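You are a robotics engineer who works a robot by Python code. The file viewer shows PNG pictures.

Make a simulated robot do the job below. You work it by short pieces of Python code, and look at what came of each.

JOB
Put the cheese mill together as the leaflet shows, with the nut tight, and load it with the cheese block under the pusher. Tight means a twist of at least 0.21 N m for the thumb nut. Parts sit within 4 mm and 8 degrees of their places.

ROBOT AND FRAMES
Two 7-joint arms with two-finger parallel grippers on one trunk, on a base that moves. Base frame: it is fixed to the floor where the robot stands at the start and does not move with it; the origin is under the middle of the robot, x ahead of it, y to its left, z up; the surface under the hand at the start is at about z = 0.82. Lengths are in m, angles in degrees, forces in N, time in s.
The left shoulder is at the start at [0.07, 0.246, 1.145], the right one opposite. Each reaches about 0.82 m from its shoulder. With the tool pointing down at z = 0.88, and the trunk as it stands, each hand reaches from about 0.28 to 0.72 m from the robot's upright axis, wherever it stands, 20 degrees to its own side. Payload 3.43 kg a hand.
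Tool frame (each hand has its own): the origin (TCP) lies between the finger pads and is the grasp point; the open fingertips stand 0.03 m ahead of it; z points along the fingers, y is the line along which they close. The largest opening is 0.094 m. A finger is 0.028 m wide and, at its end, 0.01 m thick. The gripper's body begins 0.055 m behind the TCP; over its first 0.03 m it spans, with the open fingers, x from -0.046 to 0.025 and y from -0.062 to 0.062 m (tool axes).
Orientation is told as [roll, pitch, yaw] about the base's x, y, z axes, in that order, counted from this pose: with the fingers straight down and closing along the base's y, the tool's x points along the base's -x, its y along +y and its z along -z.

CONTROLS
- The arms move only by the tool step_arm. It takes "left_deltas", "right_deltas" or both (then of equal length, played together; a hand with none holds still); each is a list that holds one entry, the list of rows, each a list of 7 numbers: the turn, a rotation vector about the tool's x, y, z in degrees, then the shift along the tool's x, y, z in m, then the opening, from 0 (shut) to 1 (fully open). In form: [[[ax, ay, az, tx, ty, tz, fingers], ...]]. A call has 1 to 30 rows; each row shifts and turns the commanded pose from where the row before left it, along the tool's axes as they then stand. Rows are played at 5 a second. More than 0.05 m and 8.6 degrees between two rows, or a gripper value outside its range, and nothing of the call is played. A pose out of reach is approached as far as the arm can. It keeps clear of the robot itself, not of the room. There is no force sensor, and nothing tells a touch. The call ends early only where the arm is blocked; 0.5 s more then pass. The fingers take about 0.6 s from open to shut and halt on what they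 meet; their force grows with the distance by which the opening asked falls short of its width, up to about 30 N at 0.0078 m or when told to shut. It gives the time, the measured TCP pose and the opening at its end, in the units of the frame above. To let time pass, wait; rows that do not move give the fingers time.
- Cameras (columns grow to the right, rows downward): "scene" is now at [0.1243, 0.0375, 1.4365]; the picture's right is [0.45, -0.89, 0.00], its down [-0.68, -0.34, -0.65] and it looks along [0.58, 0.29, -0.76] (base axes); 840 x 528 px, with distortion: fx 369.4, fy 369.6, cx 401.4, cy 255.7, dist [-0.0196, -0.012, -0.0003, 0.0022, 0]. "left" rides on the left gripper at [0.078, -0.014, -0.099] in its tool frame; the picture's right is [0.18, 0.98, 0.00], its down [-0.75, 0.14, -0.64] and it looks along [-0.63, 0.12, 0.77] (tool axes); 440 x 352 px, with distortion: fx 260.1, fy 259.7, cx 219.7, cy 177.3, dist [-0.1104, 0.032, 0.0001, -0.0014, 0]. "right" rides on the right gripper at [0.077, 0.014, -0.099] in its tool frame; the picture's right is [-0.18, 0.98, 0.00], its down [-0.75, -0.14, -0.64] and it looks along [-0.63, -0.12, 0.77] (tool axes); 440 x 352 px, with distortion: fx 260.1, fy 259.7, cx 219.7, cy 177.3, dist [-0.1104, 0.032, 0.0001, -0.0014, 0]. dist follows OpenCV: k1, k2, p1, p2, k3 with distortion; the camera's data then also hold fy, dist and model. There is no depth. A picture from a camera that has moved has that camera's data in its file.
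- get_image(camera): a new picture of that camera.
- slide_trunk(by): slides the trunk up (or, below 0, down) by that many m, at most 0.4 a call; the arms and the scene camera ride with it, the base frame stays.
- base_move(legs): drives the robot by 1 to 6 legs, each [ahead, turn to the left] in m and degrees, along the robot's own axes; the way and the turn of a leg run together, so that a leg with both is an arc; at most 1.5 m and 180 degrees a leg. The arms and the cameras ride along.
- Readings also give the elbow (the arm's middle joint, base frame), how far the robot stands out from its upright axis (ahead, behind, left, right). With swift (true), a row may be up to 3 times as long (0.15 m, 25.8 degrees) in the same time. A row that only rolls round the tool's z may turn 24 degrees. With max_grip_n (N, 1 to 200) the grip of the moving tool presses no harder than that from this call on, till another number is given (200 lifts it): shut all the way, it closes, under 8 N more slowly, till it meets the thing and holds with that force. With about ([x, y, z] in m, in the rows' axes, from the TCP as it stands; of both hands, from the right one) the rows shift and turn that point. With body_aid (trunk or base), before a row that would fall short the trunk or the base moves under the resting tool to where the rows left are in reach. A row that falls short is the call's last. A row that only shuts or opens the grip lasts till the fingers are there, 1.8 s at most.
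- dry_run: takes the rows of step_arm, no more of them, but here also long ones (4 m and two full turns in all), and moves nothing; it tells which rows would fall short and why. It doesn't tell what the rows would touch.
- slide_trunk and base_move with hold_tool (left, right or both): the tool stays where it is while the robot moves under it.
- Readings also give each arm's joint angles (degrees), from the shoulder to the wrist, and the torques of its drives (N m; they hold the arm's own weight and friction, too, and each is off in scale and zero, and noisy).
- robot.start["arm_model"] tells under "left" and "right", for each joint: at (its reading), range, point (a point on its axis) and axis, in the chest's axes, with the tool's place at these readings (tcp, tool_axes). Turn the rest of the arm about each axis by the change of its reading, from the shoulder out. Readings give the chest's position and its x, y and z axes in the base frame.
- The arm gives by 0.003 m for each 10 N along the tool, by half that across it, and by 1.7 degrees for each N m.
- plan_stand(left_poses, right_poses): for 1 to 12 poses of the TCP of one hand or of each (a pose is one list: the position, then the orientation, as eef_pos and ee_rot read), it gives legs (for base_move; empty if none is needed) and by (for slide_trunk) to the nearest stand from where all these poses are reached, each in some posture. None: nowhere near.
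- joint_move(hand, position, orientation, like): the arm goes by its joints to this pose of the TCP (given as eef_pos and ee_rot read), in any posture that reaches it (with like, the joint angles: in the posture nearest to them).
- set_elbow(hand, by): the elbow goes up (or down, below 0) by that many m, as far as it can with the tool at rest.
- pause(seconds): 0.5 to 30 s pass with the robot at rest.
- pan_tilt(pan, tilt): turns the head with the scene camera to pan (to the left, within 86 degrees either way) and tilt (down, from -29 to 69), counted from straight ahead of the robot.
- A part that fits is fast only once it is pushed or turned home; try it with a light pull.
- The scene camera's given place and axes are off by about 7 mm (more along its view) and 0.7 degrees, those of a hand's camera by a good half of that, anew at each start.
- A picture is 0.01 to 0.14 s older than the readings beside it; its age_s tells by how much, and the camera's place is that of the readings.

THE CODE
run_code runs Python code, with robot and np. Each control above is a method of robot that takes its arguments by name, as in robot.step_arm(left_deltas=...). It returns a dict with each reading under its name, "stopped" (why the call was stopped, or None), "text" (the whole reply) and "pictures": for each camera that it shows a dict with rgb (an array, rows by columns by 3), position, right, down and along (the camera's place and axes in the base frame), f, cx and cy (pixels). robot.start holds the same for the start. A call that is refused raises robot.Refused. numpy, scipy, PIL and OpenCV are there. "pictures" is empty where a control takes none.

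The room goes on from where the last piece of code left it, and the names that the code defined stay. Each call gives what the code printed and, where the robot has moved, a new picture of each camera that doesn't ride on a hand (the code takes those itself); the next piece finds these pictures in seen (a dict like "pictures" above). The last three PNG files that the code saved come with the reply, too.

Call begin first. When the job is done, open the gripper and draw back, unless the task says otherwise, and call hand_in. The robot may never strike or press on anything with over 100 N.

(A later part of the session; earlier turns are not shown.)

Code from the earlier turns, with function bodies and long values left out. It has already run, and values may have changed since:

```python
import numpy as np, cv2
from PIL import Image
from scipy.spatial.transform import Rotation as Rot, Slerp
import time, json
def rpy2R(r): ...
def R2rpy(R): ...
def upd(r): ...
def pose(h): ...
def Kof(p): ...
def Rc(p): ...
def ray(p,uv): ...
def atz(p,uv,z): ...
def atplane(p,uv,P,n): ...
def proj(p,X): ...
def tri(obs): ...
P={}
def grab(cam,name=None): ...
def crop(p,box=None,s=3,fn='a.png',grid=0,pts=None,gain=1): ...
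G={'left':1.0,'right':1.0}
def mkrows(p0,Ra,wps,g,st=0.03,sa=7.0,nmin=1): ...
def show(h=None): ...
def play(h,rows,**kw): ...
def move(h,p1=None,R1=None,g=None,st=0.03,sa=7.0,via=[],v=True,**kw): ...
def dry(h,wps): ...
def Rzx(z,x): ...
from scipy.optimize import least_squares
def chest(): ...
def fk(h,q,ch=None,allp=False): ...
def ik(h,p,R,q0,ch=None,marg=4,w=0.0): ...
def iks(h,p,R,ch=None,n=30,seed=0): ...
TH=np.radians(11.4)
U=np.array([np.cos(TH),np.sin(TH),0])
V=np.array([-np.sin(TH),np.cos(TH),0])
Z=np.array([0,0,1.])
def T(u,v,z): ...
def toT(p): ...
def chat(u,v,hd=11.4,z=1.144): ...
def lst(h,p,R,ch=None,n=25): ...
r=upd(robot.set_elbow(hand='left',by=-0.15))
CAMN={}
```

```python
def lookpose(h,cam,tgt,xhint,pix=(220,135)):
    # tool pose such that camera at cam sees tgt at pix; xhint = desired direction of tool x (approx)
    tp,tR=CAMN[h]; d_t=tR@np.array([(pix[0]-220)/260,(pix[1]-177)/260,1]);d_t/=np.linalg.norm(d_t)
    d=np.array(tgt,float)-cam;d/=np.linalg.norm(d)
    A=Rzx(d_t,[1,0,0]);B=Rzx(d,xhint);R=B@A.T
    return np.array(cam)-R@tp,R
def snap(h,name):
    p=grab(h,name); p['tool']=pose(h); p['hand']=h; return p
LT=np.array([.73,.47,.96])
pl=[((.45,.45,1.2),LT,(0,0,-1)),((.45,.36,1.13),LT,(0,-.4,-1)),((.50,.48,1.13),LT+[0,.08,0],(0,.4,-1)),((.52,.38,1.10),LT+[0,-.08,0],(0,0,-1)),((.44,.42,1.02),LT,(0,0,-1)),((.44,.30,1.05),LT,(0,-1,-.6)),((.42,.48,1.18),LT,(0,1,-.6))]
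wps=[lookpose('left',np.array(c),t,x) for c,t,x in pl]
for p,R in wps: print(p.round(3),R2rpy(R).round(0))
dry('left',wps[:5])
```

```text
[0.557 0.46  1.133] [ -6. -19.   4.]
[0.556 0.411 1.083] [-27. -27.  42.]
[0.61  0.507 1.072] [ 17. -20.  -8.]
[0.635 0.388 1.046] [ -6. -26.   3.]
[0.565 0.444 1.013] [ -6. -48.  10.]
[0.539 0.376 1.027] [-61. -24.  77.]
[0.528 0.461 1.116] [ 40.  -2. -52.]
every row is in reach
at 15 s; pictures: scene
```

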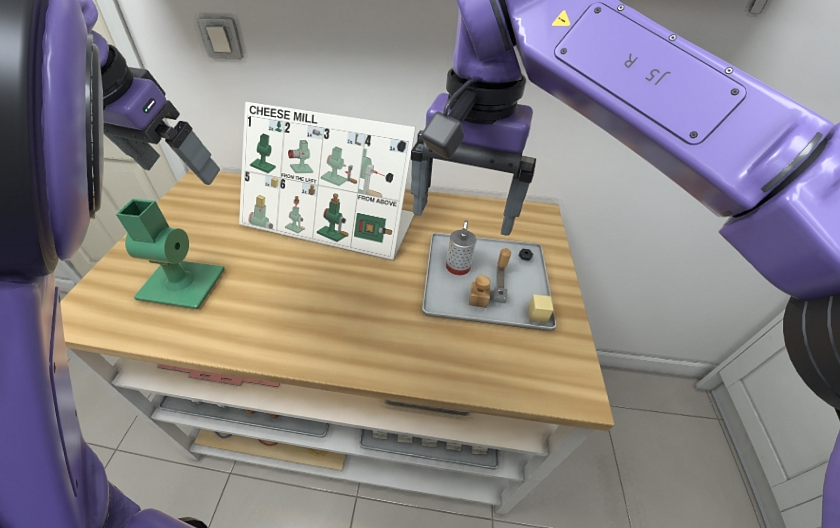

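```python
for i,(p,R) in enumerate(wps[:5]):
    move('left',p,R); snap('left','cl%d'%i)
ims=[np.rot90(crop(P['cl%d'%i],s=3,fn=None),2) for i in (0,2,3)]
for i,im in enumerate(ims): Image.fromarray(im).save('a%d.png'%i)
```

```text
left err mm [-2.  -1.1  1.7] deg [-0.2  0.2 -0.1] gap 0.0942 q [145.1, -4.2, -45.6, 82.9, 69.1, -78.6, -27.3]
left err mm [2.3 1.4 0.8] deg [ 0.4 -0.   0.1] gap 0.0942 q [150.0, -11.3, -39.2, 106.3, 89.7, -52.8, -27.6]
left err mm [-0.   0.3 -0.9] deg [-0.6  0.1  0. ] gap 0.0942 q [128.8, -7.6, -51.0, 76.5, 66.9, -58.3, -41.2]
left err mm [-2.   0.2 -2.3] deg [ 0.6 -0.4  0.2] gap 0.0942 q [133.8, -9.9, -38.0, 83.2, 78.4, -59.1, -36.7]
left err mm [ 1.1  1.8 -0.8] deg [-0.3  0.2  0. ] gap 0.0942 q [145.5, 0.9, -33.1, 110.8, 119.2, -39.4, -101.2]
at 24 s; pictures: scene, a0.png, a1.png, a2.png
```

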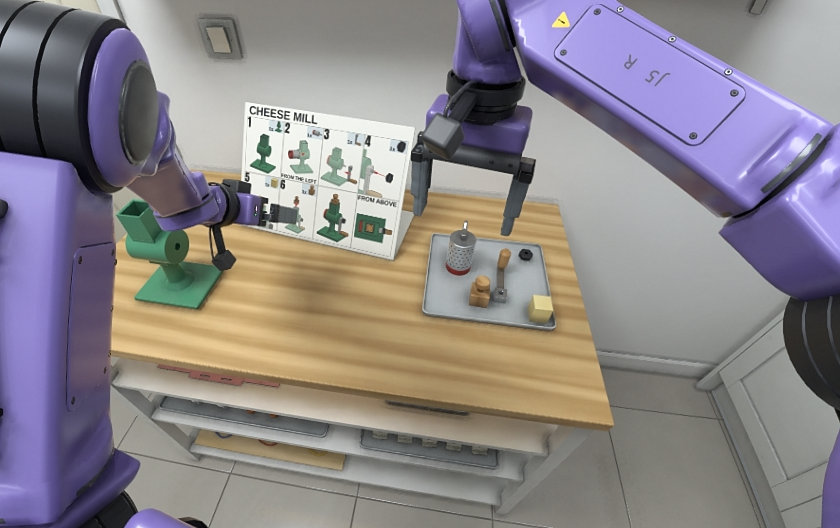

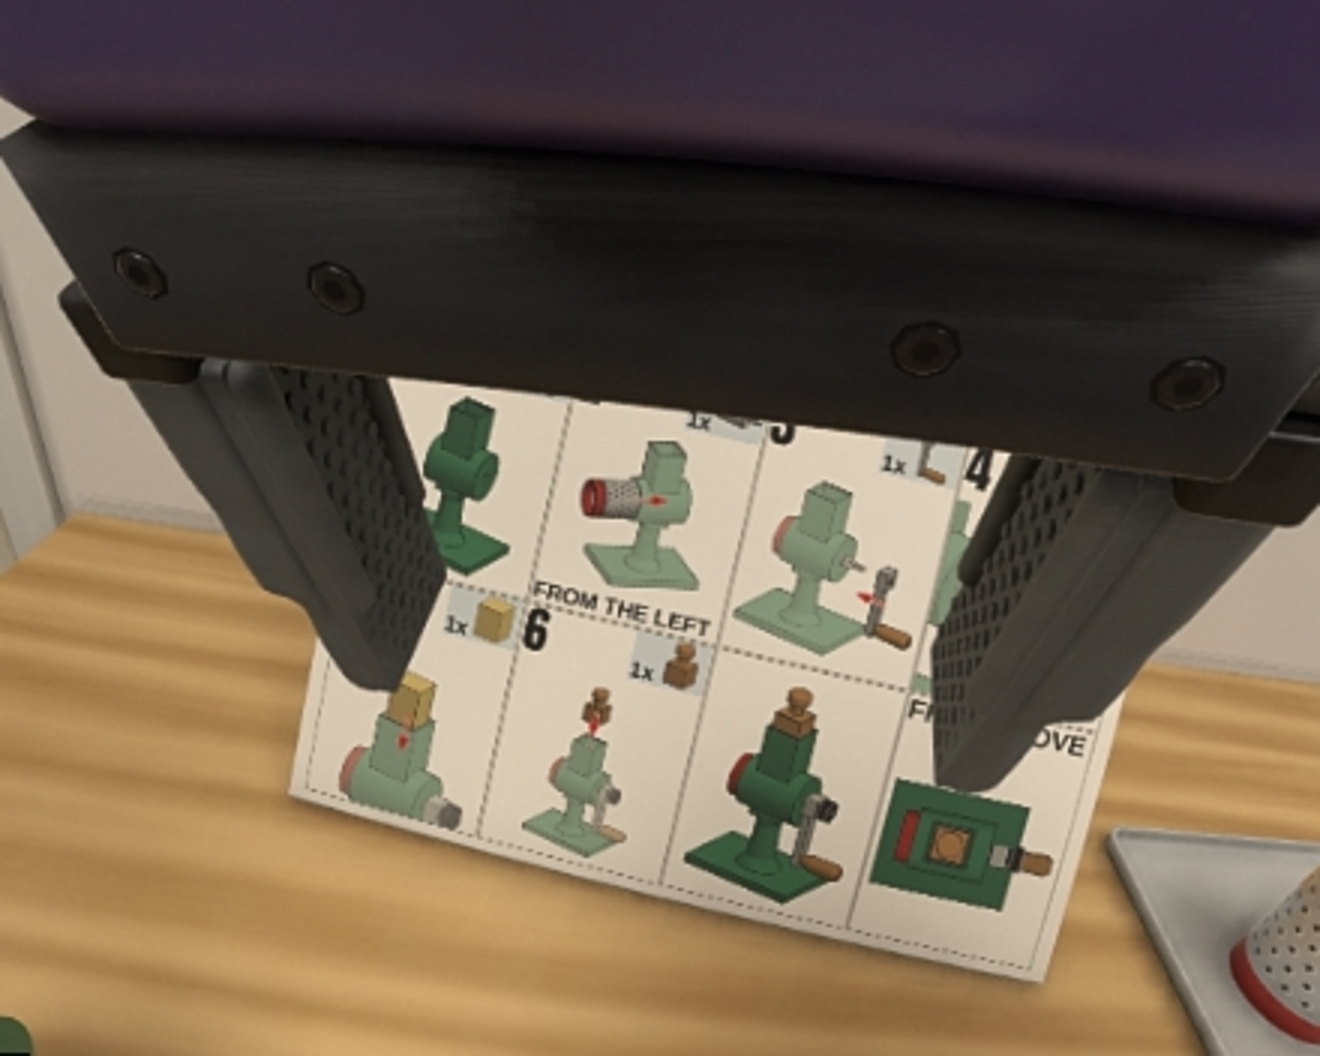

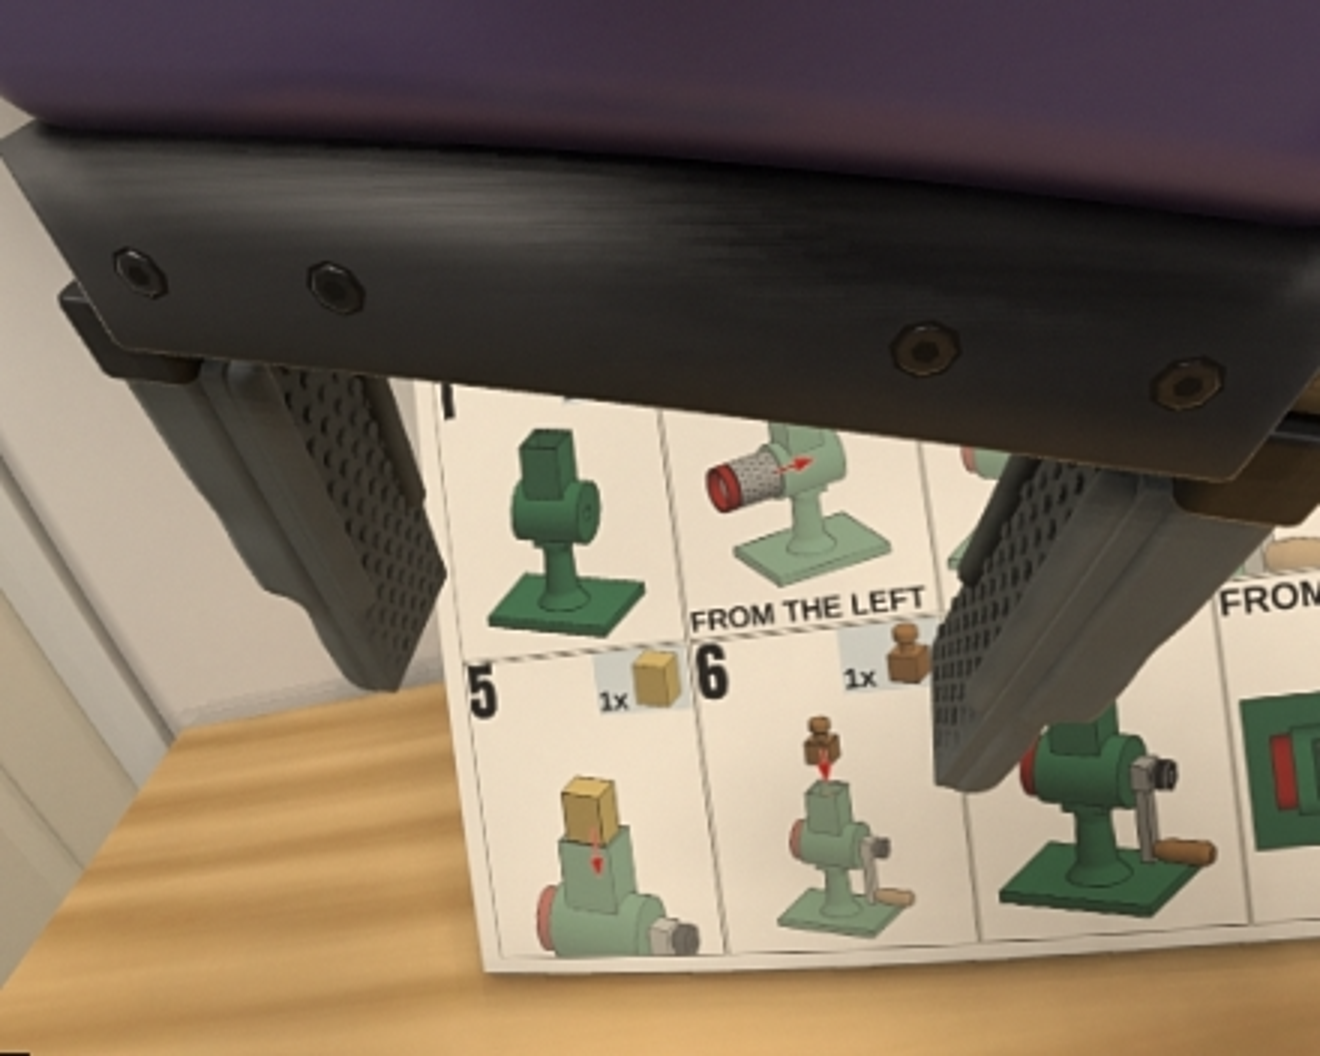

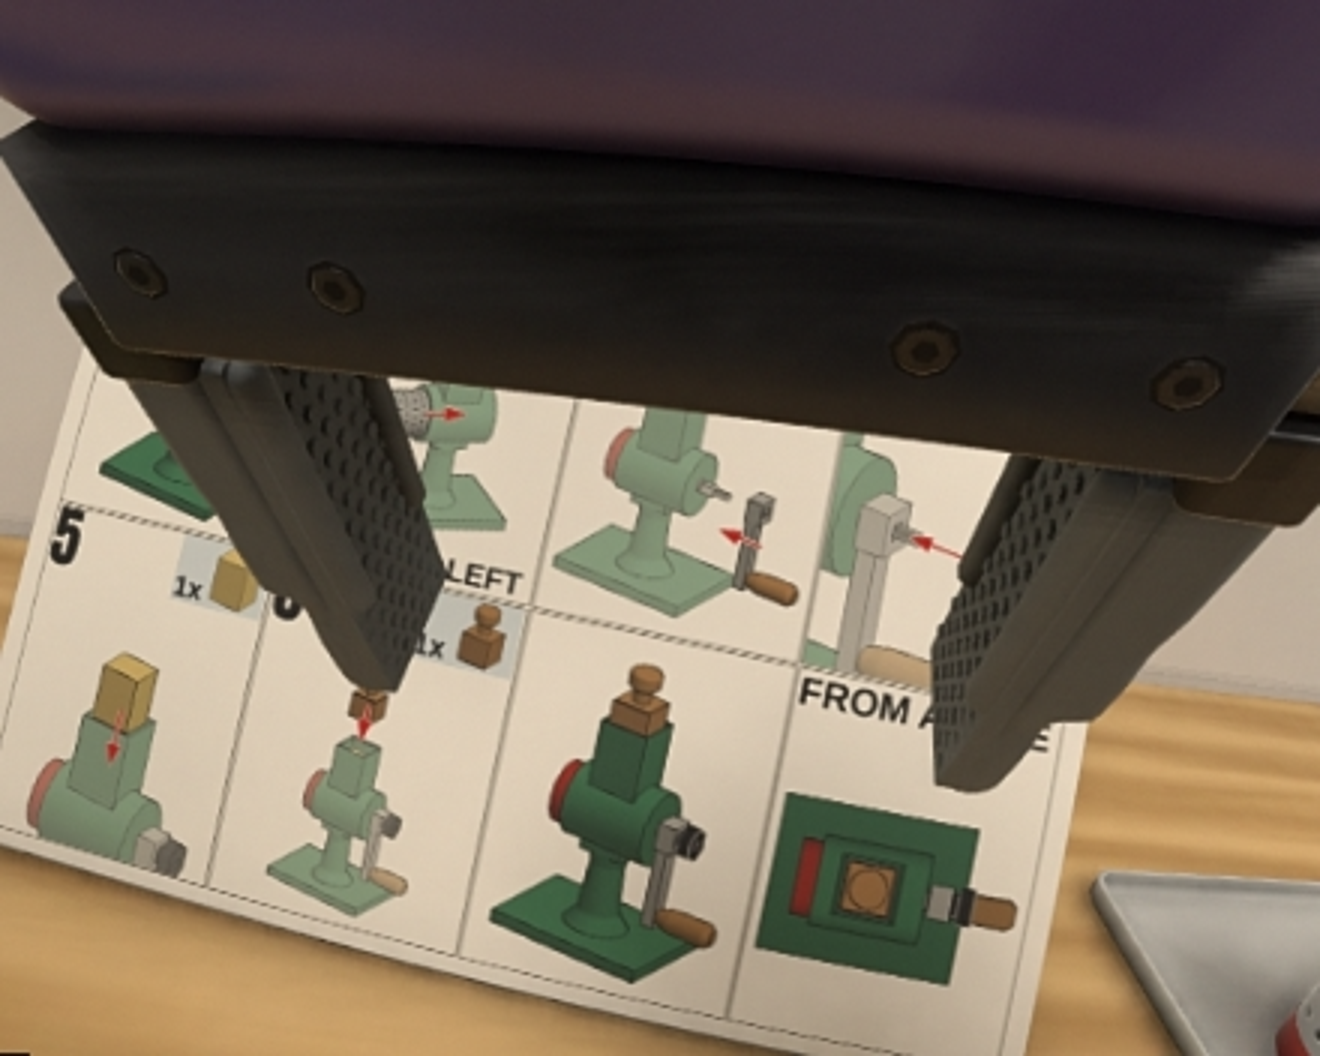

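```python
def reach(h,wps):
    p,R=pose(h); r=robot.dry_run(**{h+'_deltas':[mkrows(p,R,wps,G[h],10,170)]})
    ok='every row is in reach' in r['text']
    if not ok: print(r['text'])
    return ok
pl=[((.56,.36,1.12),(.77,.35,1.03),(0,0,-1)),((.50,.33,1.08),LT,(0,-1,-.5)),((.48,.36,1.15),LT,(0,-1,0.2)),((.46,.45,1.18),LT,(0,0,-1)),((.48,.50,1.18),LT,(0,1,-.5)),((.50,.48,1.2),LT,(0,1,0.1))]
for i,(c,t,x) in enumerate(pl):
    p,R=lookpose('left',np.array(c),t,x);print(p.round(3),R2rpy(R).round(0))
    if reach('left',[(p,R)]):
        move('left',p,R); snap('left','cl%d'%(i+5))
Image.fromarray(np.rot90(crop(P['cl5'],box=(100,30,340,230),s=5,fn=None),2)).save('a0.png')
```

```text
[0.683 0.357 1.088] [ -6. -37.  -3.]
left err mm [-0.2 -0.1  4. ] deg [0.2 0.1 0.1] gap 0.0942 q [135.9, -7.9, -33.2, 76.3, 79.2, -55.3, -40.7]
[0.593 0.405 1.038] [-55. -16.  76.]
left err mm [ 1.6 -2.6 -1.9] deg [-0.1 -0.  -0.2] gap 0.0942 q [150.4, 5.9, -24.3, 111.8, 130.1, -35.5, -54.7]
[0.566 0.418 1.077] [-64.  14.  86.]
left err mm [-1.6 -1.3 -1.8] deg [0.  0.  0.1] gap 0.0942 q [164.2, 22.3, -25.5, 115.7, 117.7, -36.4, -29.5]
[0.569 0.46  1.115] [ -6. -21.   4.]
left err mm [-0.7  1.7  2.4] deg [-0.3 -0.1 -0. ] gap 0.0942 q [147.8, 3.0, -36.8, 81.7, 56.6, -69.6, -25.7]
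[0.578 0.472 1.105] [ 37.   3. -59.]
left err mm [ 2.8  0.5 -1.4] deg [ 0.3  0.4 -0.2] gap 0.0942 q [150.5, -7.4, -32.3, 96.9, 33.0, -29.8, -91.3]
[0.587 0.457 1.111] [ 42.  23. -72.]
left err mm [-0.7 -1.8  0.6] deg [-0.3 -0.5  0.2] gap 0.0942 q [150.8, -14.3, -30.7, 102.7, 25.3, -15.8, -107.0]
at 37 s; pictures: scene, a0.png
```

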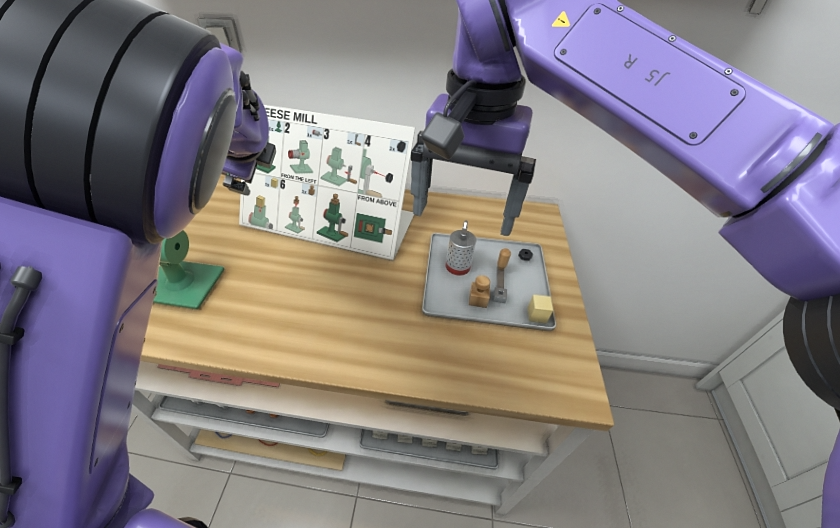

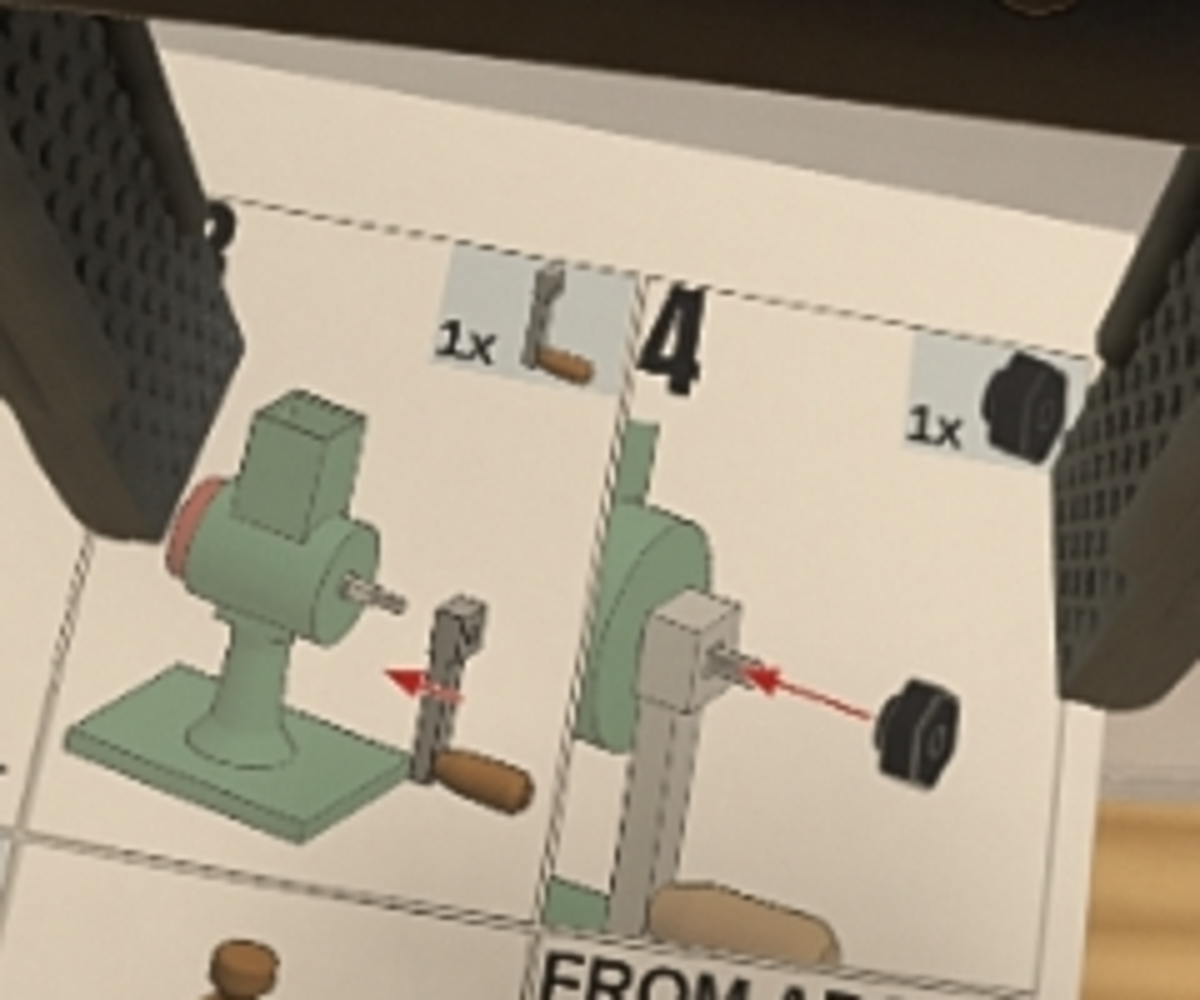

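```python
move('left',(0.42,0.60,1.25),rpy2R([0,-20,0]),via=[((0.52,0.5,1.22),rpy2R([20,0,-30]))])
LT2=np.array([.73,.38,.96])
pl=[((.46,.16,1.22),LT2,(0,0,-1)),((.48,.20,1.12),LT2,(0,0,-1)),((.44,.22,1.05),LT2,(0,0,-1)),((.48,.17,1.12),LT2,(.6,-.8,-.6)),((.50,.17,1.15),LT2,(.6,-.8,0.2)),((.44,.24,1.15),LT2,(-.6,.8,-.6)),((.44,.24,1.15),LT2,(-.6,.8,0.2))]
for i,(c,t,x) in enumerate(pl):
    p,R=lookpose('right',np.array(c),t,x);print(p.round(3),R2rpy(R).round(0))
    o=iks('right',p,R,n=12); print(len(o),[q.round(0) for q in o[:3]])
    reach('right',[(p,R)])
```

```text
left err mm [-0.5 -1.8  3.7] deg [ 0.3  0.3 -0.1] gap 0.0942 q [160.9, 8.7, -59.2, 73.3, 57.7, -94.9, -32.3]
[0.547 0.227 1.158] [  6. -23.  39.]
0 []
right hand would fall short: row 1 (row 1: joint 7 at its end (1 is at the shoulder); short by 0.095 m and 24.0 degrees; no clear posture reaches the last pose from here; it does with the base 0.1 m ahead and 0.0 to the left; it does with the tool turned by [10.0, -11.0, -1.0] degrees about the base axes; with body_aid the robot looks for a place from which the rows are in reach)
[0.577 0.267 1.077] [  6. -32.  36.]
0 []
right hand would fall short: row 1 (row 1: the arm would meet the robot's body; short by 0.047 m and 9.0 degrees; no clear posture reaches the last pose from here; it does with the base 0.1 m ahead and 0.0 to the left; it does with the tool turned by [28.0, -6.0, 9.0] degrees about the base axes; with body_aid the robot looks for a place from which the rows are in reach)
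[0.55  0.278 1.033] [  6. -45.  29.]
0 []
[0.561 0.255 1.074] [-46.  -9.  90.]
0 []
right hand would fall short: row 1 (row 1: joint 7 at its end (1 is at the shoulder); short by 0.197 m and 79.0 degrees; no clear posture reaches the last pose from here; it does with the tool turned by [10.0, -2.0, 11.0] degrees about the base axes; with body_aid the robot looks for a place from which the rows are in reach)
[0.568 0.254 1.085] [-59.  20. 109.]
0 []
right hand would fall short: row 1 (row 1: joint 7 at its end (1 is at the shoulder); short by 0.214 m and 118.0 degrees; no clear posture reaches the last pose from here; it does with the tool turned by [5.0, -13.0, 5.0] degrees about the base axes; with body_aid the robot looks for a place from which the rows are in reach)
[0.546 0.275 1.092] [ 54.  -8. -22.]
3 [array([  73.,  -17.,  124.,   64.,   30.,   72., -114.]), array([  80.,  -13.,  113.,   64.,   43.,   64., -107.]), array([ 127.,  -19.,   51.,   64.,  153.,   19., -116.])]
[0.542 0.271 1.083] [ 71.  18. -39.]
5 [array([ 105.,   -5.,   74.,   78., -139.,  -24., -164.]), array([ 103.,   -4.,   76.,   78., -138.,  -26., -168.]), array([ 70.,  -6., 111.,  78.,  23.,  47., -53.])]
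at 41 s; pictures: scene
```

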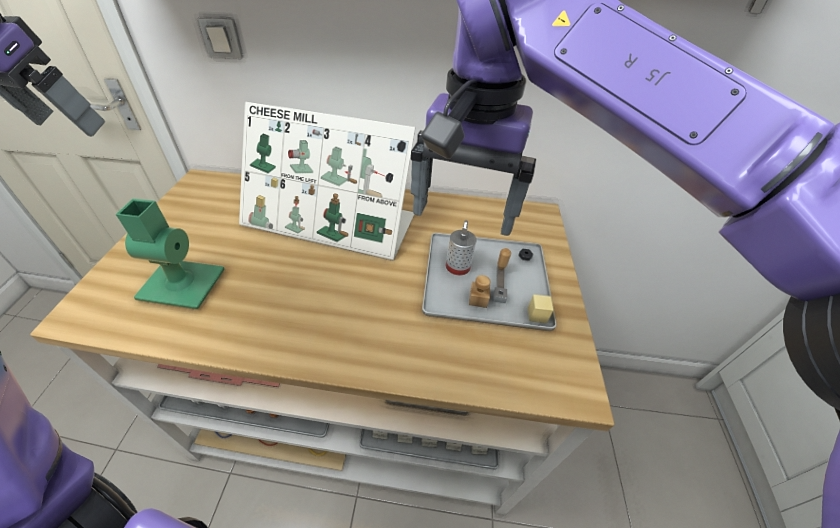

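```python
# gripper masks from temporal variance
def gmask(names,thr=None):
    st=np.array([P[n]['rgb'] for n in names]).astype(float); mx=st.mean(3).max(0)
    return mx
MASK={}
m=np.zeros((352,440),np.uint8)
cv2.fillPoly(m,[np.array([(0,0),(439,0),(439,245),(415,220),(382,218),(358,152),(328,118),(304,117),(286,160),(304,222),(110,196),(134,140),(133,84),(108,84),(88,106),(70,110),(12,172),(0,172)])],255);MASK['left']=m
m=np.zeros((352,440),np.uint8)
cv2.fillPoly(m,[np.array([(0,0),(439,0),(439,186),(425,185),(372,116),(350,112),(332,90),(308,92),(306,145),(332,211),(134,237),(154,165),(135,123),(114,125),(100,152),(78,160),(36,232),(0,262)])],255);MASK['right']=m
sift=cv2.SIFT_create()
def feats(p,mask,s=2):
    g=cv2.resize(cv2.cvtColor(p['rgb'],cv2.COLOR_RGB2GRAY),None,fx=s,fy=s,interpolation=cv2.INTER_CUBIC)
    k,d=sift.detectAndCompute(g,cv2.resize(mask,None,fx=s,fy=s));return (np.array([x.pt for x in k])+.5)/s-.5,d
F={n:feats(P[n],MASK['left']) for n in ['cl%d'%i for i in range(11)]}
bf=cv2.BFMatcher();X=[]
for a,b in [('cl0','cl4'),('cl2','cl3'),('cl3','cl4'),('cl0','cl6'),('cl1','cl9'),('cl7','cl10'),('cl5','cl0')]:
    for m1,m2 in bf.knnMatch(F[a][1],F[b][1],k=2):
        if m1.distance<.7*m2.distance:
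            x,e=tri([(P[a],F[a][0][m1.queryIdx]),(P[b],F[b][0][m1.trainIdx])])
            if np.abs(e).max()<4 and .6<x[0]<.9 and x[2]>.83: X.append(x)
X=np.array(X);print(len(X))
keep=np.ones(len(X),bool)
for t in (.03,.015,.008):
    c=X[keep].mean(0);n=np.linalg.svd(X[keep]-c)[2][2];keep=abs((X-c)@n)<t
n=n*np.sign(-n[0]);print(c,n,keep.sum(),((X-c)@n)[keep].std())
LP=(c,n)
for uv in [(245,102),(413,127),(239,224),(393,259)]: print(atplane(P['h5'],uv,c,n))
```

```text
987
[0.75980561 0.46638869 0.92932883] [-0.83078111 -0.01251367  0.55645858] 528 0.003421862449281067
[0.85084063 0.70528773 1.0706146 ]
[0.85854246 0.2689901  1.07230179]
[0.68130533 0.68657066 0.81708101]
[0.69320243 0.25608815 0.82516242]
at 41 s; pictures: none, as the robot has not moved
```

```python
def planeaxes(n):
    ex=np.cross(Z,n);ex/=np.linalg.norm(ex);ey=np.cross(ex,n)  # ex to picture right, ey down
    return ex,ey
RES=0.0007
def rectify(p,LP,mask=None,W=680,H=480):
    c,n=LP;ex,ey=planeaxes(n)
    xs,ys=np.meshgrid((np.arange(W)-W/2)*RES,(np.arange(H)-H/2)*RES)
    Xw=c+xs[...,None]*ex+ys[...,None]*ey
    cc=(Xw.reshape(-1,3)-p['position'])@Rc(p)
    uv=fproj(p,cc).reshape(H,W,2).astype(np.float32)
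    g=cv2.cvtColor(p['rgb'],cv2.COLOR_RGB2GRAY).astype(np.float32)
    im=cv2.remap(g,uv[...,0],uv[...,1],cv2.INTER_CUBIC)
    if mask is None: mask=np.full(g.shape,255,np.uint8)
    mk=cv2.remap(mask,uv[...,0],uv[...,1],cv2.INTER_NEAREST)
    mk[(cc[:,2].reshape(H,W)<.03)|((np.hypot(cc[:,0],cc[:,1])/cc[:,2]).reshape(H,W)>1.5)]=0
    return im,mk,uv
def fproj(p,cc):
    k1,k2,p1,p2,k3=p['dist'];x=cc[:,0]/cc[:,2];y=cc[:,1]/cc[:,2];r2=x*x+y*y;f=1+k1*r2+k2*r2*r2+k3*r2**3
    return np.stack([p['f']*(x*f+2*p1*x*y+p2*(r2+2*x*x))+p['cx'],p['fy']*(y*f+p1*(r2+2*y*y)+2*p2*x*y)+p['cy']],1)
def proj(p,X):
    return fproj(p,(np.atleast_2d(np.array(X,float))-p['position'])@Rc(p))
def adj(p,d):
    # d: rotvec(3), shift(3) in camera axes
    R=Rc(p);q=dict(p);q['position']=p['position']+R@d[3:];R=R@Rot.from_rotvec(d[:3]).as_matrix()
    q['right'],q['down'],q['along']=R.T;return q
c,n=LP; c=np.array([.772,.478,.947]);c=c-n*((c-LP[0])@n);LP=(c,n)
ims=[rectify(P[k],LP,MASK['left'] if k[0]=='c' else None) for k in ['cl0','cl3','cl6','h5']]
o=[np.clip(a*(b>0),0,255).astype(np.uint8) for a,b,_ in ims]
Image.fromarray(np.vstack([np.hstack(o[:2]),np.hstack(o[2:])])).save('a.png')
```

```text
at 41 s; pictures: a.png
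```

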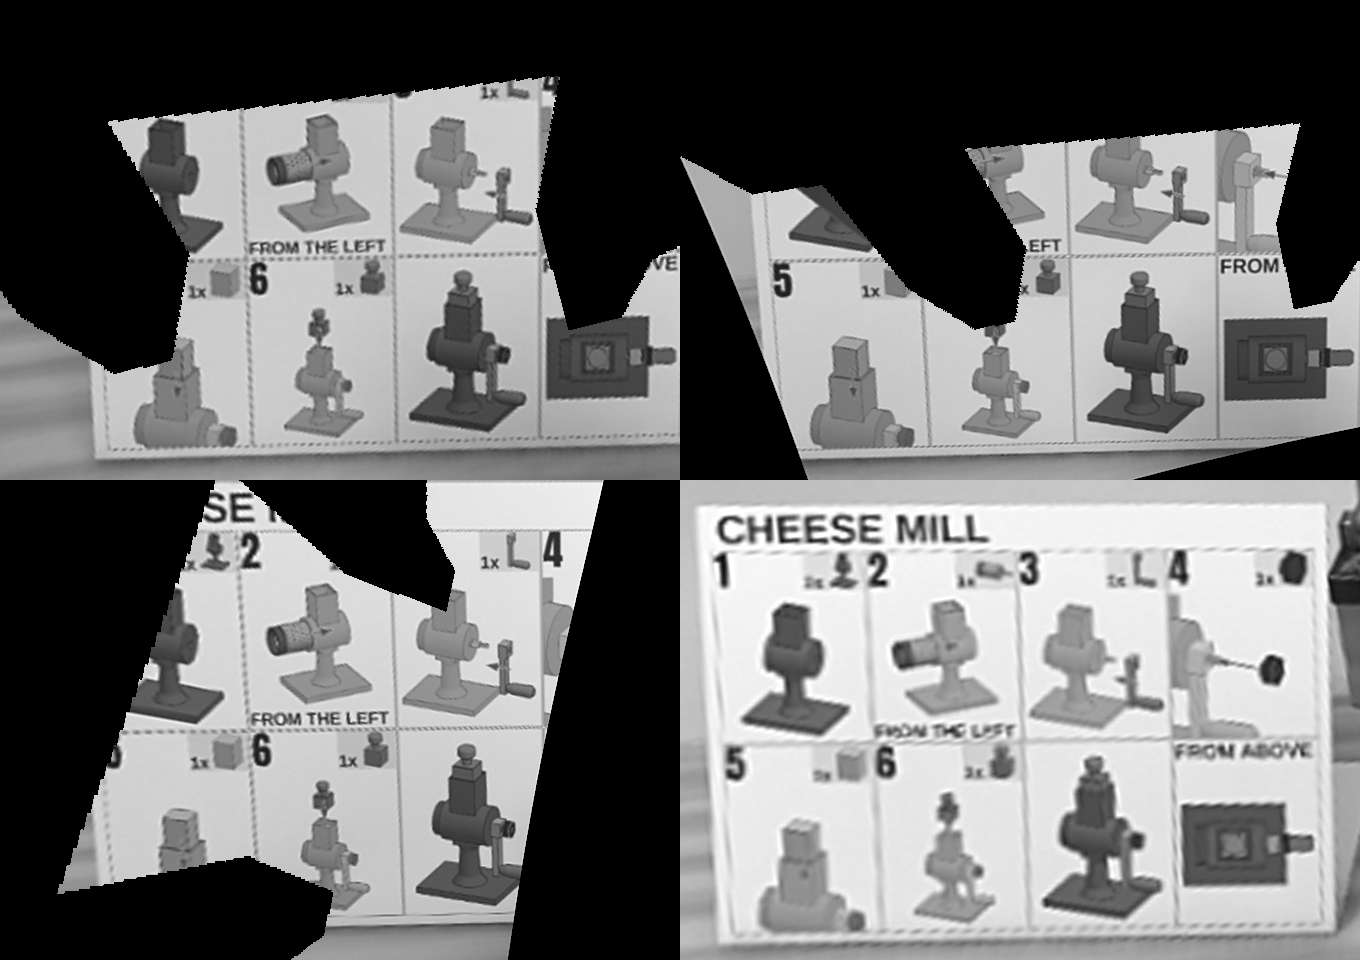

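```python
def subpk(r):
    _,mx,_,(x,y)=cv2.minMaxLoc(r)
    if not(0<x<r.shape[1]-1 and 0<y<r.shape[0]-1): return None,0
    a=r[y-1:y+2,x-1:x+2].astype(float)
    g=np.array([a[1,2]-a[1,0],a[2,1]-a[0,1]])/2
    H=np.array([[a[1,2]+a[1,0]-2*a[1,1],(a[2,2]+a[0,0]-a[0,2]-a[2,0])/4],[0,a[2,1]+a[0,1]-2*a[1,1]]]);H[1,0]=H[0,1]
    try: d=-np.linalg.solve(H,g)
    except: return None,0
    if abs(d).max()>1.2: return None,0
    return np.array([x,y])+d,mx
HW=16
def matchview(p,mask,ref,pts,LP,sr=24,thr=.8):
    im,mk,uv=rectify(p,LP,mask);im=cv2.GaussianBlur(im,(0,0),1.5);out={}
    pad=60;imp=np.pad(im,pad,mode='edge');mkp=np.pad(mk,pad)
    for j,(x,y) in enumerate(pts):
        t=ref[y-HW:y+HW+1,x-HW:x+HW+1]
        w=imp[pad+y-HW-sr:pad+y+HW+sr+1,pad+x-HW-sr:pad+x+HW+sr+1]
        q,mx=subpk(cv2.matchTemplate(w,t,cv2.TM_CCOEFF_NORMED))
        if q is None or mx<thr: continue
        q=q-sr+[x,y];a,b=np.round(q).astype(int)
        if mkp[pad+b-HW:pad+b+HW+1,pad+a-HW:pad+a+HW+1].min()==0: continue
        c,n=LP;ex,ey=planeaxes(n)
        out[j]=proj(p,c+(q[0]-340)*RES*ex+(q[1]-240)*RES*ey)[0]
    return out
ref=cv2.GaussianBlur(rectify(P['h5'],LP)[0],(0,0),1.0)
mm=np.zeros(ref.shape,np.uint8);mm[45:440,45:625]=255
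pts=cv2.goodFeaturesToTrack(ref,130,.03,22,mask=mm,blockSize=13)[:,0].astype(int);print(len(pts))
views={k:'left' for k in ['cl%d'%i for i in range(11)]};views.update(h5='scene',s0='scene',h3='scene')
OBS={k:matchview(P[k],MASK.get(h),ref,pts,LP) for k,h in views.items()};print({k:len(o) for k,o in OBS.items()})
from scipy.sparse import lil_matrix
def BA(views,OBS,pts,LP,sp=.0005,sr=np.radians(.1),fixpts=None):
    cams=['left','right','scene'];ks=list(views);c0,n0=LP;ex0,ey0=planeaxes(n0)
    p0=(pts-[340,240])*RES if fixpts is None else fixpts
    nv=len(ks);npnt=len(p0)
    def un(x):
        mt={h:x[6*i:6*i+6] for i,h in enumerate(cams)};pl=x[18:21];dv=x[21:21+6*nv].reshape(-1,6);pp=x[21+6*nv:].reshape(-1,2)+p0
        Xw=c0+pp[:,:1]*ex0+pp[:,1:]*ey0+(pl[0]+pp[:,:1]*pl[1]+pp[:,1:]*pl[2])*n0
        return mt,pl,dv,pp,Xw
    def res(x,det=False):
        mt,pl,dv,pp,Xw=un(x);r=[];dd={}
        for i,k in enumerate(ks):
            js=list(OBS[k]);q=adj(adj(P[k],mt[views[k]]),dv[i])
            e=(proj(q,Xw[js])-np.array([OBS[k][j] for j in js])).ravel();dd[k]=e
            e=e/.3; r.append(np.sign(e)*np.sqrt(2*np.log1p(e*e/2)))
            r.append(dv[i]/np.r_[[sr]*3,[sp]*3])
        for h in cams: r.append(mt[h]/np.r_[[.008]*3,[.005]*3])
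        r.append((pp-p0).ravel()/.03)
        return dd if det else np.concatenate(r)
    x0=np.zeros(21+6*nv+2*npnt)
    s=least_squares(res,x0,x_scale=1e-3,max_nfev=40)
    mt,pl,dv,pp,Xw=un(s.x);cov=np.linalg.inv(s.jac.T@s.jac);sd=np.sqrt(np.diag(cov))
    for i,h in enumerate(cams): print(h,np.degrees(mt[h][:3]).round(2),(mt[h][3:]*1e3).round(1),'sd',np.degrees(sd[6*i:6*i+3]).round(2),(sd[6*i+3:6*i+6]*1e3).round(1))
    dd=res(s.x,True)
    for i,k in enumerate(ks): print(k,len(OBS[k]),'med',np.median(abs(dd[k])).round(2),np.degrees(dv[i,:3]).round(2),(dv[i,3:]*1e3).round(1))
    n=n0-pl[1]*ex0-pl[2]*ey0;n/=np.linalg.norm(n)
    return mt,(c0+pl[0]*n0,n),{k:adj(adj(P[k],mt[views[k]]),dv[i]) for i,k in enumerate(ks)},Xw
t=time.time();MT,LP1,PA,XW=BA(views,OBS,pts,LP);print(time.time()-t,LP1)
```

```text
113
{'cl0': 3, 'cl1': 1, 'cl2': 2, 'cl3': 2, 'cl4': 5, 'cl5': 3, 'cl6': 3, 'cl7': 4, 'cl8': 3, 'cl9': 2, 'cl10': 4, 'h5': 113, 's0': 113, 'h3': 111}
left [ 0.24  0.27 -0.36] [0.5 8.4 3.7] sd [0.26 0.2  0.2 ] [1.3 1.8 1.5]
right [-0.  0.  0.] [-0.  0.  0.] sd [0.46 0.46 0.46] [5. 5. 5.]
scene [ 0.13 -0.22 -0.6 ] [-0.4 -3.1 -6.8] sd [0.2  0.16 0.2 ] [2.5 2.8 2.8]
cl0 3 med 2.45 [ 0.    0.02 -0.01] [ 0.  -0.   0.1]
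cl1 1 med 0.08 [ 0.05 -0.04  0.  ] [-0.1 -0.2 -0.1]
cl2 2 med 1.12 [ 0.02 -0.02 -0.02] [-0.1 -0.1 -0. ]
cl3 2 med 0.64 [ 0.    0.01 -0.03] [ 0.  -0.1  0.2]
cl4 5 med 3.52 [ 0.05  0.   -0.  ] [ 0.1 -0.1 -0.3]
cl5 3 med 0.35 [-0.01  0.    0.04] [0.  0.  0.1]
cl6 3 med 0.19 [-0.08 -0.03 -0.08] [-0.3  0.4  0.1]
cl7 4 med 0.14 [0.03 0.04 0.04] [ 0.2 -0.1 -0.1]
cl8 3 med 0.64 [-0.03  0.03 -0.03] [0.1 0.1 0.1]
cl9 2 med 0.18 [-0.   -0.04  0.06] [-0.1  0.1 -0. ]
cl10 4 med 0.48 [-0.03  0.03  0.02] [0.2 0.1 0.1]
h5 113 med 0.03 [ 0.04 -0.02  0.01] [-0.1 -0.1  0.1]
s0 113 med 0.03 [ 0.1  -0.   -0.08] [ 0.  -0.3 -0.1]
h3 111 med 0.03 [-0.13  0.01  0.04] [ 0.1  0.4 -0. ]
44.00385093688965 (array([0.76509011, 0.47789592, 0.95162825]), array([-0.89415599, -0.04262094,  0.44572246]))
at 41 s; pictures: none, as the robot has not moved
```

```python
def matchview(p,mask,ref,pts,LP,sr=24,thr=.8,off=(0,0)):
    im,mk,uv=rectify(p,LP,mask,W=680+240,H=480+240);im=cv2.GaussianBlur(im,(0,0),1.5);out={}
    pad=120;imp=im;mkp=mk;c,n=LP;ex,ey=planeaxes(n)
    for j,(x0,y0) in enumerate(pts):
        t=ref[y0-HW:y0+HW+1,x0-HW:x0+HW+1];x=x0+off[0];y=y0+off[1]
        w=imp[pad+y-HW-sr:pad+y+HW+sr+1,pad+x-HW-sr:pad+x+HW+sr+1]
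        q,mx=subpk(cv2.matchTemplate(w,t,cv2.TM_CCOEFF_NORMED))
        if q is None or mx<thr: continue
        q=q-sr+[x,y];a,b=np.round(q).astype(int)
        if mkp[pad+b-HW:pad+b+HW+1,pad+a-HW:pad+a+HW+1].min()==0: continue
        out[j]=proj(p,c+(q[0]-340)*RES*ex+(q[1]-240)*RES*ey)[0]
    return out
def clean(p,o,pts,t=1.0):
    js=list(o)
    if len(js)<8: return {}
    K,d=Kof(p);un=cv2.undistortPointsIter(np.array([[o[j]] for j in js]),K,d,None,K,(3,50,1e-9))[:,0]
    H,m=cv2.findHomography(pts[js].astype(float),un,cv2.RANSAC,t)
    return {j:o[j] for j,k in zip(js,m[:,0]) if k}
OBS={k:clean(P[k],matchview(P[k],MASK.get(h),ref,pts,LP,off=(55,-5) if h=='left' else (0,0),sr=30),pts) for k,h in views.items()};print({k:len(o) for k,o in OBS.items()})
import os;print(os.cpu_count())
t=time.time();MT,LP1,PA,XW=BA(views,OBS,pts,LP);print(time.time()-t,LP1)
```

```text
{'cl0': 64, 'cl1': 68, 'cl2': 47, 'cl3': 54, 'cl4': 69, 'cl5': 48, 'cl6': 59, 'cl7': 69, 'cl8': 62, 'cl9': 67, 'cl10': 71, 'h5': 113, 's0': 113, 'h3': 111}
2
left [0.05 0.11 0.07] [1.7 5.6 6.7] sd [0.06 0.07 0.13] [0.4 0.6 1.1]
right [ 0.  0. -0.] [-0. -0.  0.] sd [0.46 0.46 0.46] [5. 5. 5.]
scene [ 0.25  1.43 -0.18] [ 4.3 -0.2 -1.6] sd [0.1  0.1  0.14] [1.4 1.4 2. ]
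cl0 64 med 0.03 [0.02 0.05 0.15] [ 0.3 -0.  -0.3]
cl1 68 med 0.03 [ 0.   -0.12  0.08] [-0.5 -0.2  0.6]
cl2 47 med 0.04 [ 0.02  0.03 -0.06] [ 0.4  0.  -0.1]
cl3 54 med 0.03 [ 0.07 -0.01  0.03] [ 0.2 -0.2 -0.2]
cl4 69 med 0.04 [ 0.04  0.06 -0.02] [ 0.1 -0.4 -0.9]
cl5 48 med 0.03 [0.02 0.01 0.05] [-0.3  0.  -0.5]
cl6 59 med 0.03 [-0.09 -0.08 -0.04] [-0.6  0.2  0.7]
cl7 69 med 0.03 [-0.03  0.01  0.02] [ 0.2 -0.1  0.8]
cl8 62 med 0.04 [-0.08  0.06 -0.04] [ 0.5  0.6 -0.4]
cl9 67 med 0.03 [ 0.05 -0.03 -0.04] [-0.3 -0.1 -0.1]
cl10 71 med 0.04 [-0.03  0.02 -0.14] [0.1 0.2 0.4]
h5 113 med 0.04 [-0.    0.03 -0.02] [-0.  0.  0.]
s0 113 med 0.03 [-0.02  0.04  0.  ] [0. 0. 0.]
h3 111 med 0.04 [ 0.03 -0.    0.  ] [ 0.  -0.  -0.1]
33.132482051849365 (array([0.76818326, 0.47794251, 0.94955646]), array([-0.86591102, -0.0336975 ,  0.49906171]))
at 41 s; pictures: none, as the robot has not moved
```

```python
LP=LP1
def mosaic(PA,LP):
    num=0;den=0
    base=rectify(PA['h5'],LP)[0]
    for k,p in PA.items():
        h=views[k];im,mk,uv=rectify(p,LP,MASK.get(h));m=(cv2.erode(mk,np.ones((5,5)))>0).astype(np.float32)
        # local gain normalisation against bright paper
        bg=cv2.dilate(cv2.GaussianBlur(im*m,(0,0),2),np.ones((61,61)));bg=cv2.GaussianBlur(bg*m,(0,0),25)/(cv2.GaussianBlur(m,(0,0),25)+1e-6)
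        w=np.minimum(cv2.distanceTransform(m.astype(np.uint8),cv2.DIST_L2,3)/20,1)*(1 if h!='scene' else .01)
        num=num+w*im/(bg+1e-3)*220;den=den+w
    return (num/(den+1e-9)).astype(np.float32)
MOS=mosaic(PA,LP);Image.fromarray(cv2.resize(np.clip(MOS,0,255).astype(np.uint8),None,fx=2,fy=2,interpolation=cv2.INTER_CUBIC)).save('a.png')
r=upd(robot.base_move(legs=[[0,42],[0.10,0],[0,-11]]));print(r['text'])
upd(robot.pan_tilt(pan=-12,tilt=45));P['h6']=grab('scene')
```

```text
clock: 45.2
left_eef_pos: [0.156, 0.7906, 1.2523]
left_ee_rot: [0.1, -19.8, 28.6]
left_finger_gap: 0.0942
left_joint angles: [161.0, 8.7, -59.1, 73.4, 57.5, -94.7, -32.4]
left_joint torques: [10.25, -8.65, -1.03, -7.27, 0.26, 0.21, 0.1]
left_elbow: [0.0768, 0.4255, 1.4098]
right_eef_pos: [0.4718, 0.3554, 1.1978]
right_ee_rot: [0.0, 0.1, 28.9]
right_finger_gap: 0.0942
right_joint angles: [119.6, -1.1, 91.1, 59.2, 67.1, 132.7, -164.7]
right_joint torques: [16.31, 4.98, 6.9, -4.5, -0.29, 0.22, 0.16]
right_elbow: [0.4578, 0.0322, 1.2875]
trunk travel left (down, up): [-0.725, 0.115]
robot x, y, heading: [0.0768, 0.063, 28.7]
stands out: [0.541, 0.272, 0.661, 0.309]
chest position: [0.0789, 0.0649, 1.1442]
chest axes: [[0.8756, 0.483, -0.0003], [-0.483, 0.8756, 0.0001], [0.0003, 0.0001, 1.0]]
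head pan, tilt: [20.1, 45.1]
at 47 s; pictures: scene, a.png
```

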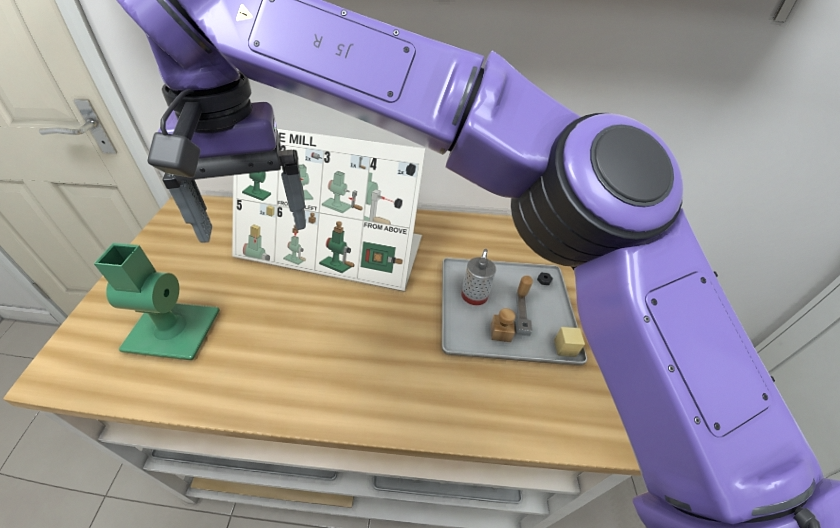

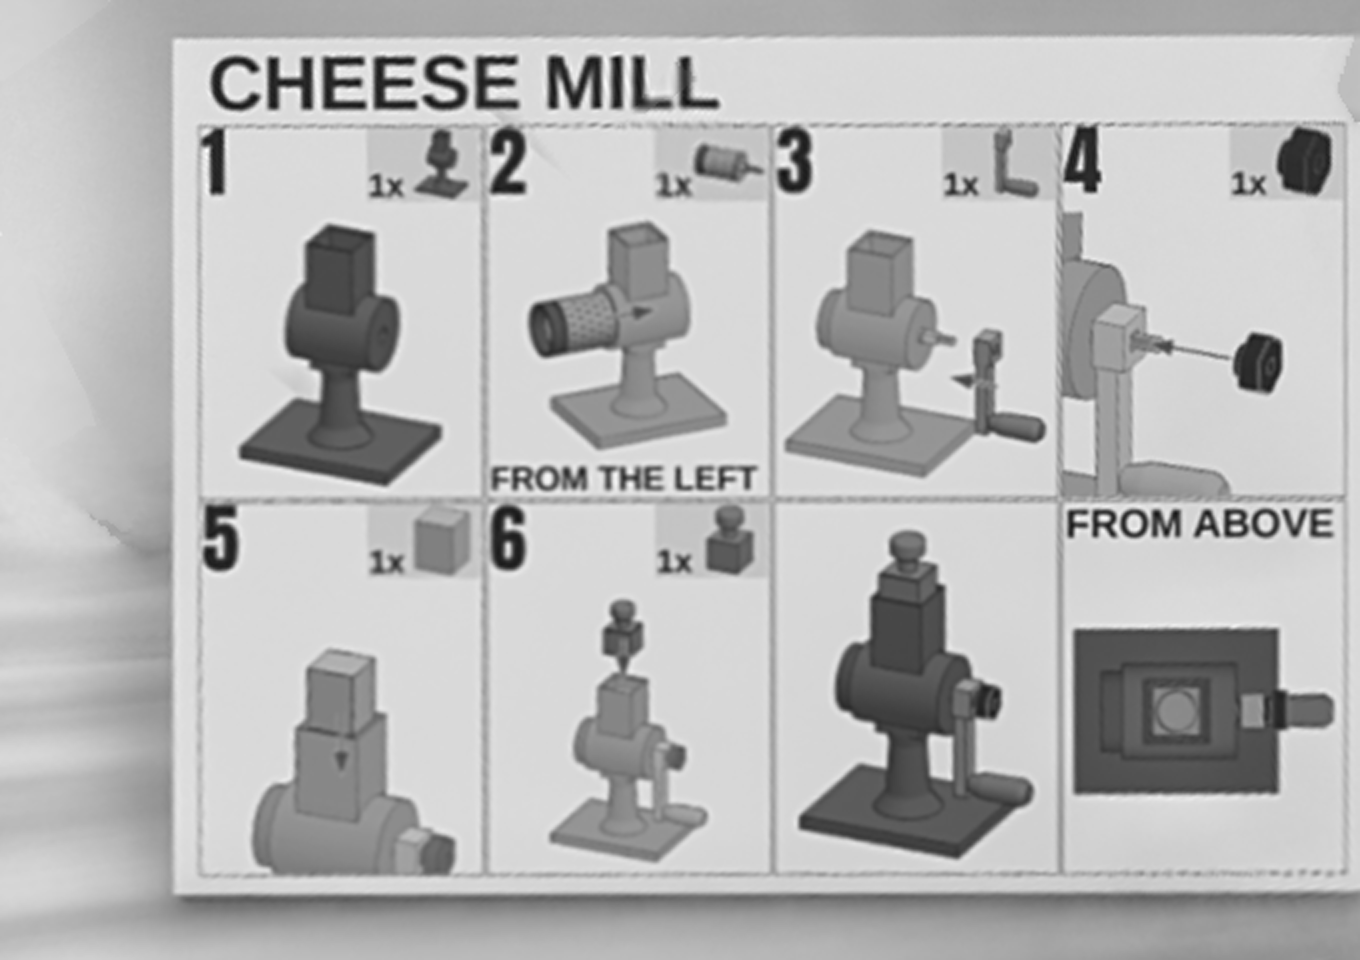

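```python
LT2=np.array([.75,.42,.95])
pl=[((.48,.28,1.20),LT2,(0,0,-1)),((.52,.30,1.10),LT2,(0,0,-1)),((.48,.36,1.02),LT2,(0,0,-1)),((.52,.24,1.10),LT2,(.5,-.8,-.6)),((.52,.26,1.15),LT2,(.5,-.8,0.3)),((.48,.36,1.15),LT2,(-.3,.9,-.6)),((.50,.40,1.15),LT2,(-.3,.9,0.3)),((.55,.36,1.18),LT2,(0,0.3,1))]
wps=[]
for i,(c,t,x) in enumerate(pl):
    p,R=lookpose('right',np.array(c),t,x);print(p.round(3),R2rpy(R).round(0));wps.append((p,R))
    o=[q for q in iks('right',p,R,n=14) if q[5]<0]; print(len(o),[q.round(0) for q in o[:4]])
```

```text
[0.576 0.327 1.133] [  6. -20.  27.]
3 [array([129.,  16.,  67.,  84., -43., -83.,  85.]), array([  91.,   15.,  116.,   84.,  -63., -128.,  108.]), array([ 105.,   19.,   98.,   84.,  -58., -110.,  101.])]
[0.624 0.352 1.052] [  6. -30.  28.]
2 [array([  75.,   14.,  121.,   84.,  -94., -115.,   94.]), array([ 94.,  20.,  96.,  84., -83., -95.,  93.])]
[0.603 0.385 1.005] [  6. -46.  13.]
2 [array([  64.,    4.,  118.,   85., -126., -117.,  111.]), array([131., -10.,  41.,  85., -76., -55., 123.])]
[0.604 0.321 1.053] [-44. -10.  86.]
3 [array([132.,   3.,  51.,  93., -70., -78.,  54.]), array([151., -19.,  29.,  93., -48., -49.,  37.]), array([  68.,    8.,  120.,   93., -103., -146.,   57.])]
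[0.593 0.331 1.077] [-56.  27. 106.]
2 [array([130.,  -4.,  54.,  90., -74., -98.,  28.]), array([  81.,    7.,  103.,   90.,  -98., -152.,   32.])]
[0.585 0.368 1.082] [ 51.  -3. -36.]
2 [array([  67.,   18.,  124.,  102., -115.,  -99.,  159.]), array([158., -18.,  23., 102., -26.,  -1., 121.])]
[0.596 0.392 1.069] [ 63.  22. -64.]
3 [array([  92.,   19.,   89.,   99., -128.,  -87., -136.]), array([ 123.,    9.,   57.,   99., -117.,  -67., -118.]), array([ 149.,  -19.,   30.,   99., -115.,  -35.,  -97.])]
[0.62  0.377 1.077] [  43.   66. -113.]
1 [array([ 111.,   10.,   67.,   94., -117.,  -94.,  -61.])]
at 47 s; pictures: none, as the robot has not moved
```

```python
def jm(h,p,R,like=None):
    kw={} if like is None else {'like':[float(x) for x in like]}
    r=upd(robot.joint_move(hand=h,position=[float(x) for x in p],orientation=[float(x) for x in R2rpy(R)],**kw))
    if r['stopped']: print('STOPPED',r['stopped'])
    show(h);return r
p=np.array([.50,.25,1.22]);R=wps[0][1]
q,e=ik('right',p,R,[115,18,85,84,-50,-95,90]);print(q,e)
jm('right',p,R,q)
for i in [0,1,2,3,4]:
    if reach('right',[wps[i]]): move('right',*wps[i]); snap('right','cr%d'%i)
crop(P['cr1'],fn='a.png')
```

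```text
[ 131.57068038   29.62660547   86.12373458   99.57758699  -35.0559048  -106.79404007  105.27574147] 7.755268630073792e-06
right [0.5, 0.2496, 1.22] [6.3, -20.4, 27.3] gap 0.0942 q [136.8, 29.0, 80.1, 99.4, -33.3, -101.6, 101.2] tq [13.21, 1.25, 7.03, -6.57, -0.48, 0.15, 0.17] el [0.4764, -0.1285, 1.3357]
right err mm [ 1.3  0.2 -0.6] deg [-0.1  0.1  0.1] gap 0.0942 q [121.5, 18.1, 76.6, 82.6, -48.3, -91.5, 90.4]
right err mm [0.7 1.3 2.5] deg [-0.2 -0.3 -0.1] gap 0.0942 q [112.2, 17.6, 72.9, 82.9, -71.7, -76.7, 89.4]
right err mm [-3.4 -2.9 -1.6] deg [ 0.4 -0.1  0.3] gap 0.0942 q [113.1, 4.3, 61.7, 85.5, -91.4, -77.8, 126.6]
right err mm [2.  2.1 0.3] deg [-0.3  0.1 -0.3] gap 0.0942 q [120.7, 9.6, 63.3, 91.6, -76.5, -93.4, 56.8]
right err mm [-0.9 -0.2 -0.6] deg [-0.1 -0.  -0. ] gap 0.0942 q [122.9, 0.7, 60.8, 90.0, -77.3, -107.5, 29.8]
at 62 s; pictures: scene, a.png
```

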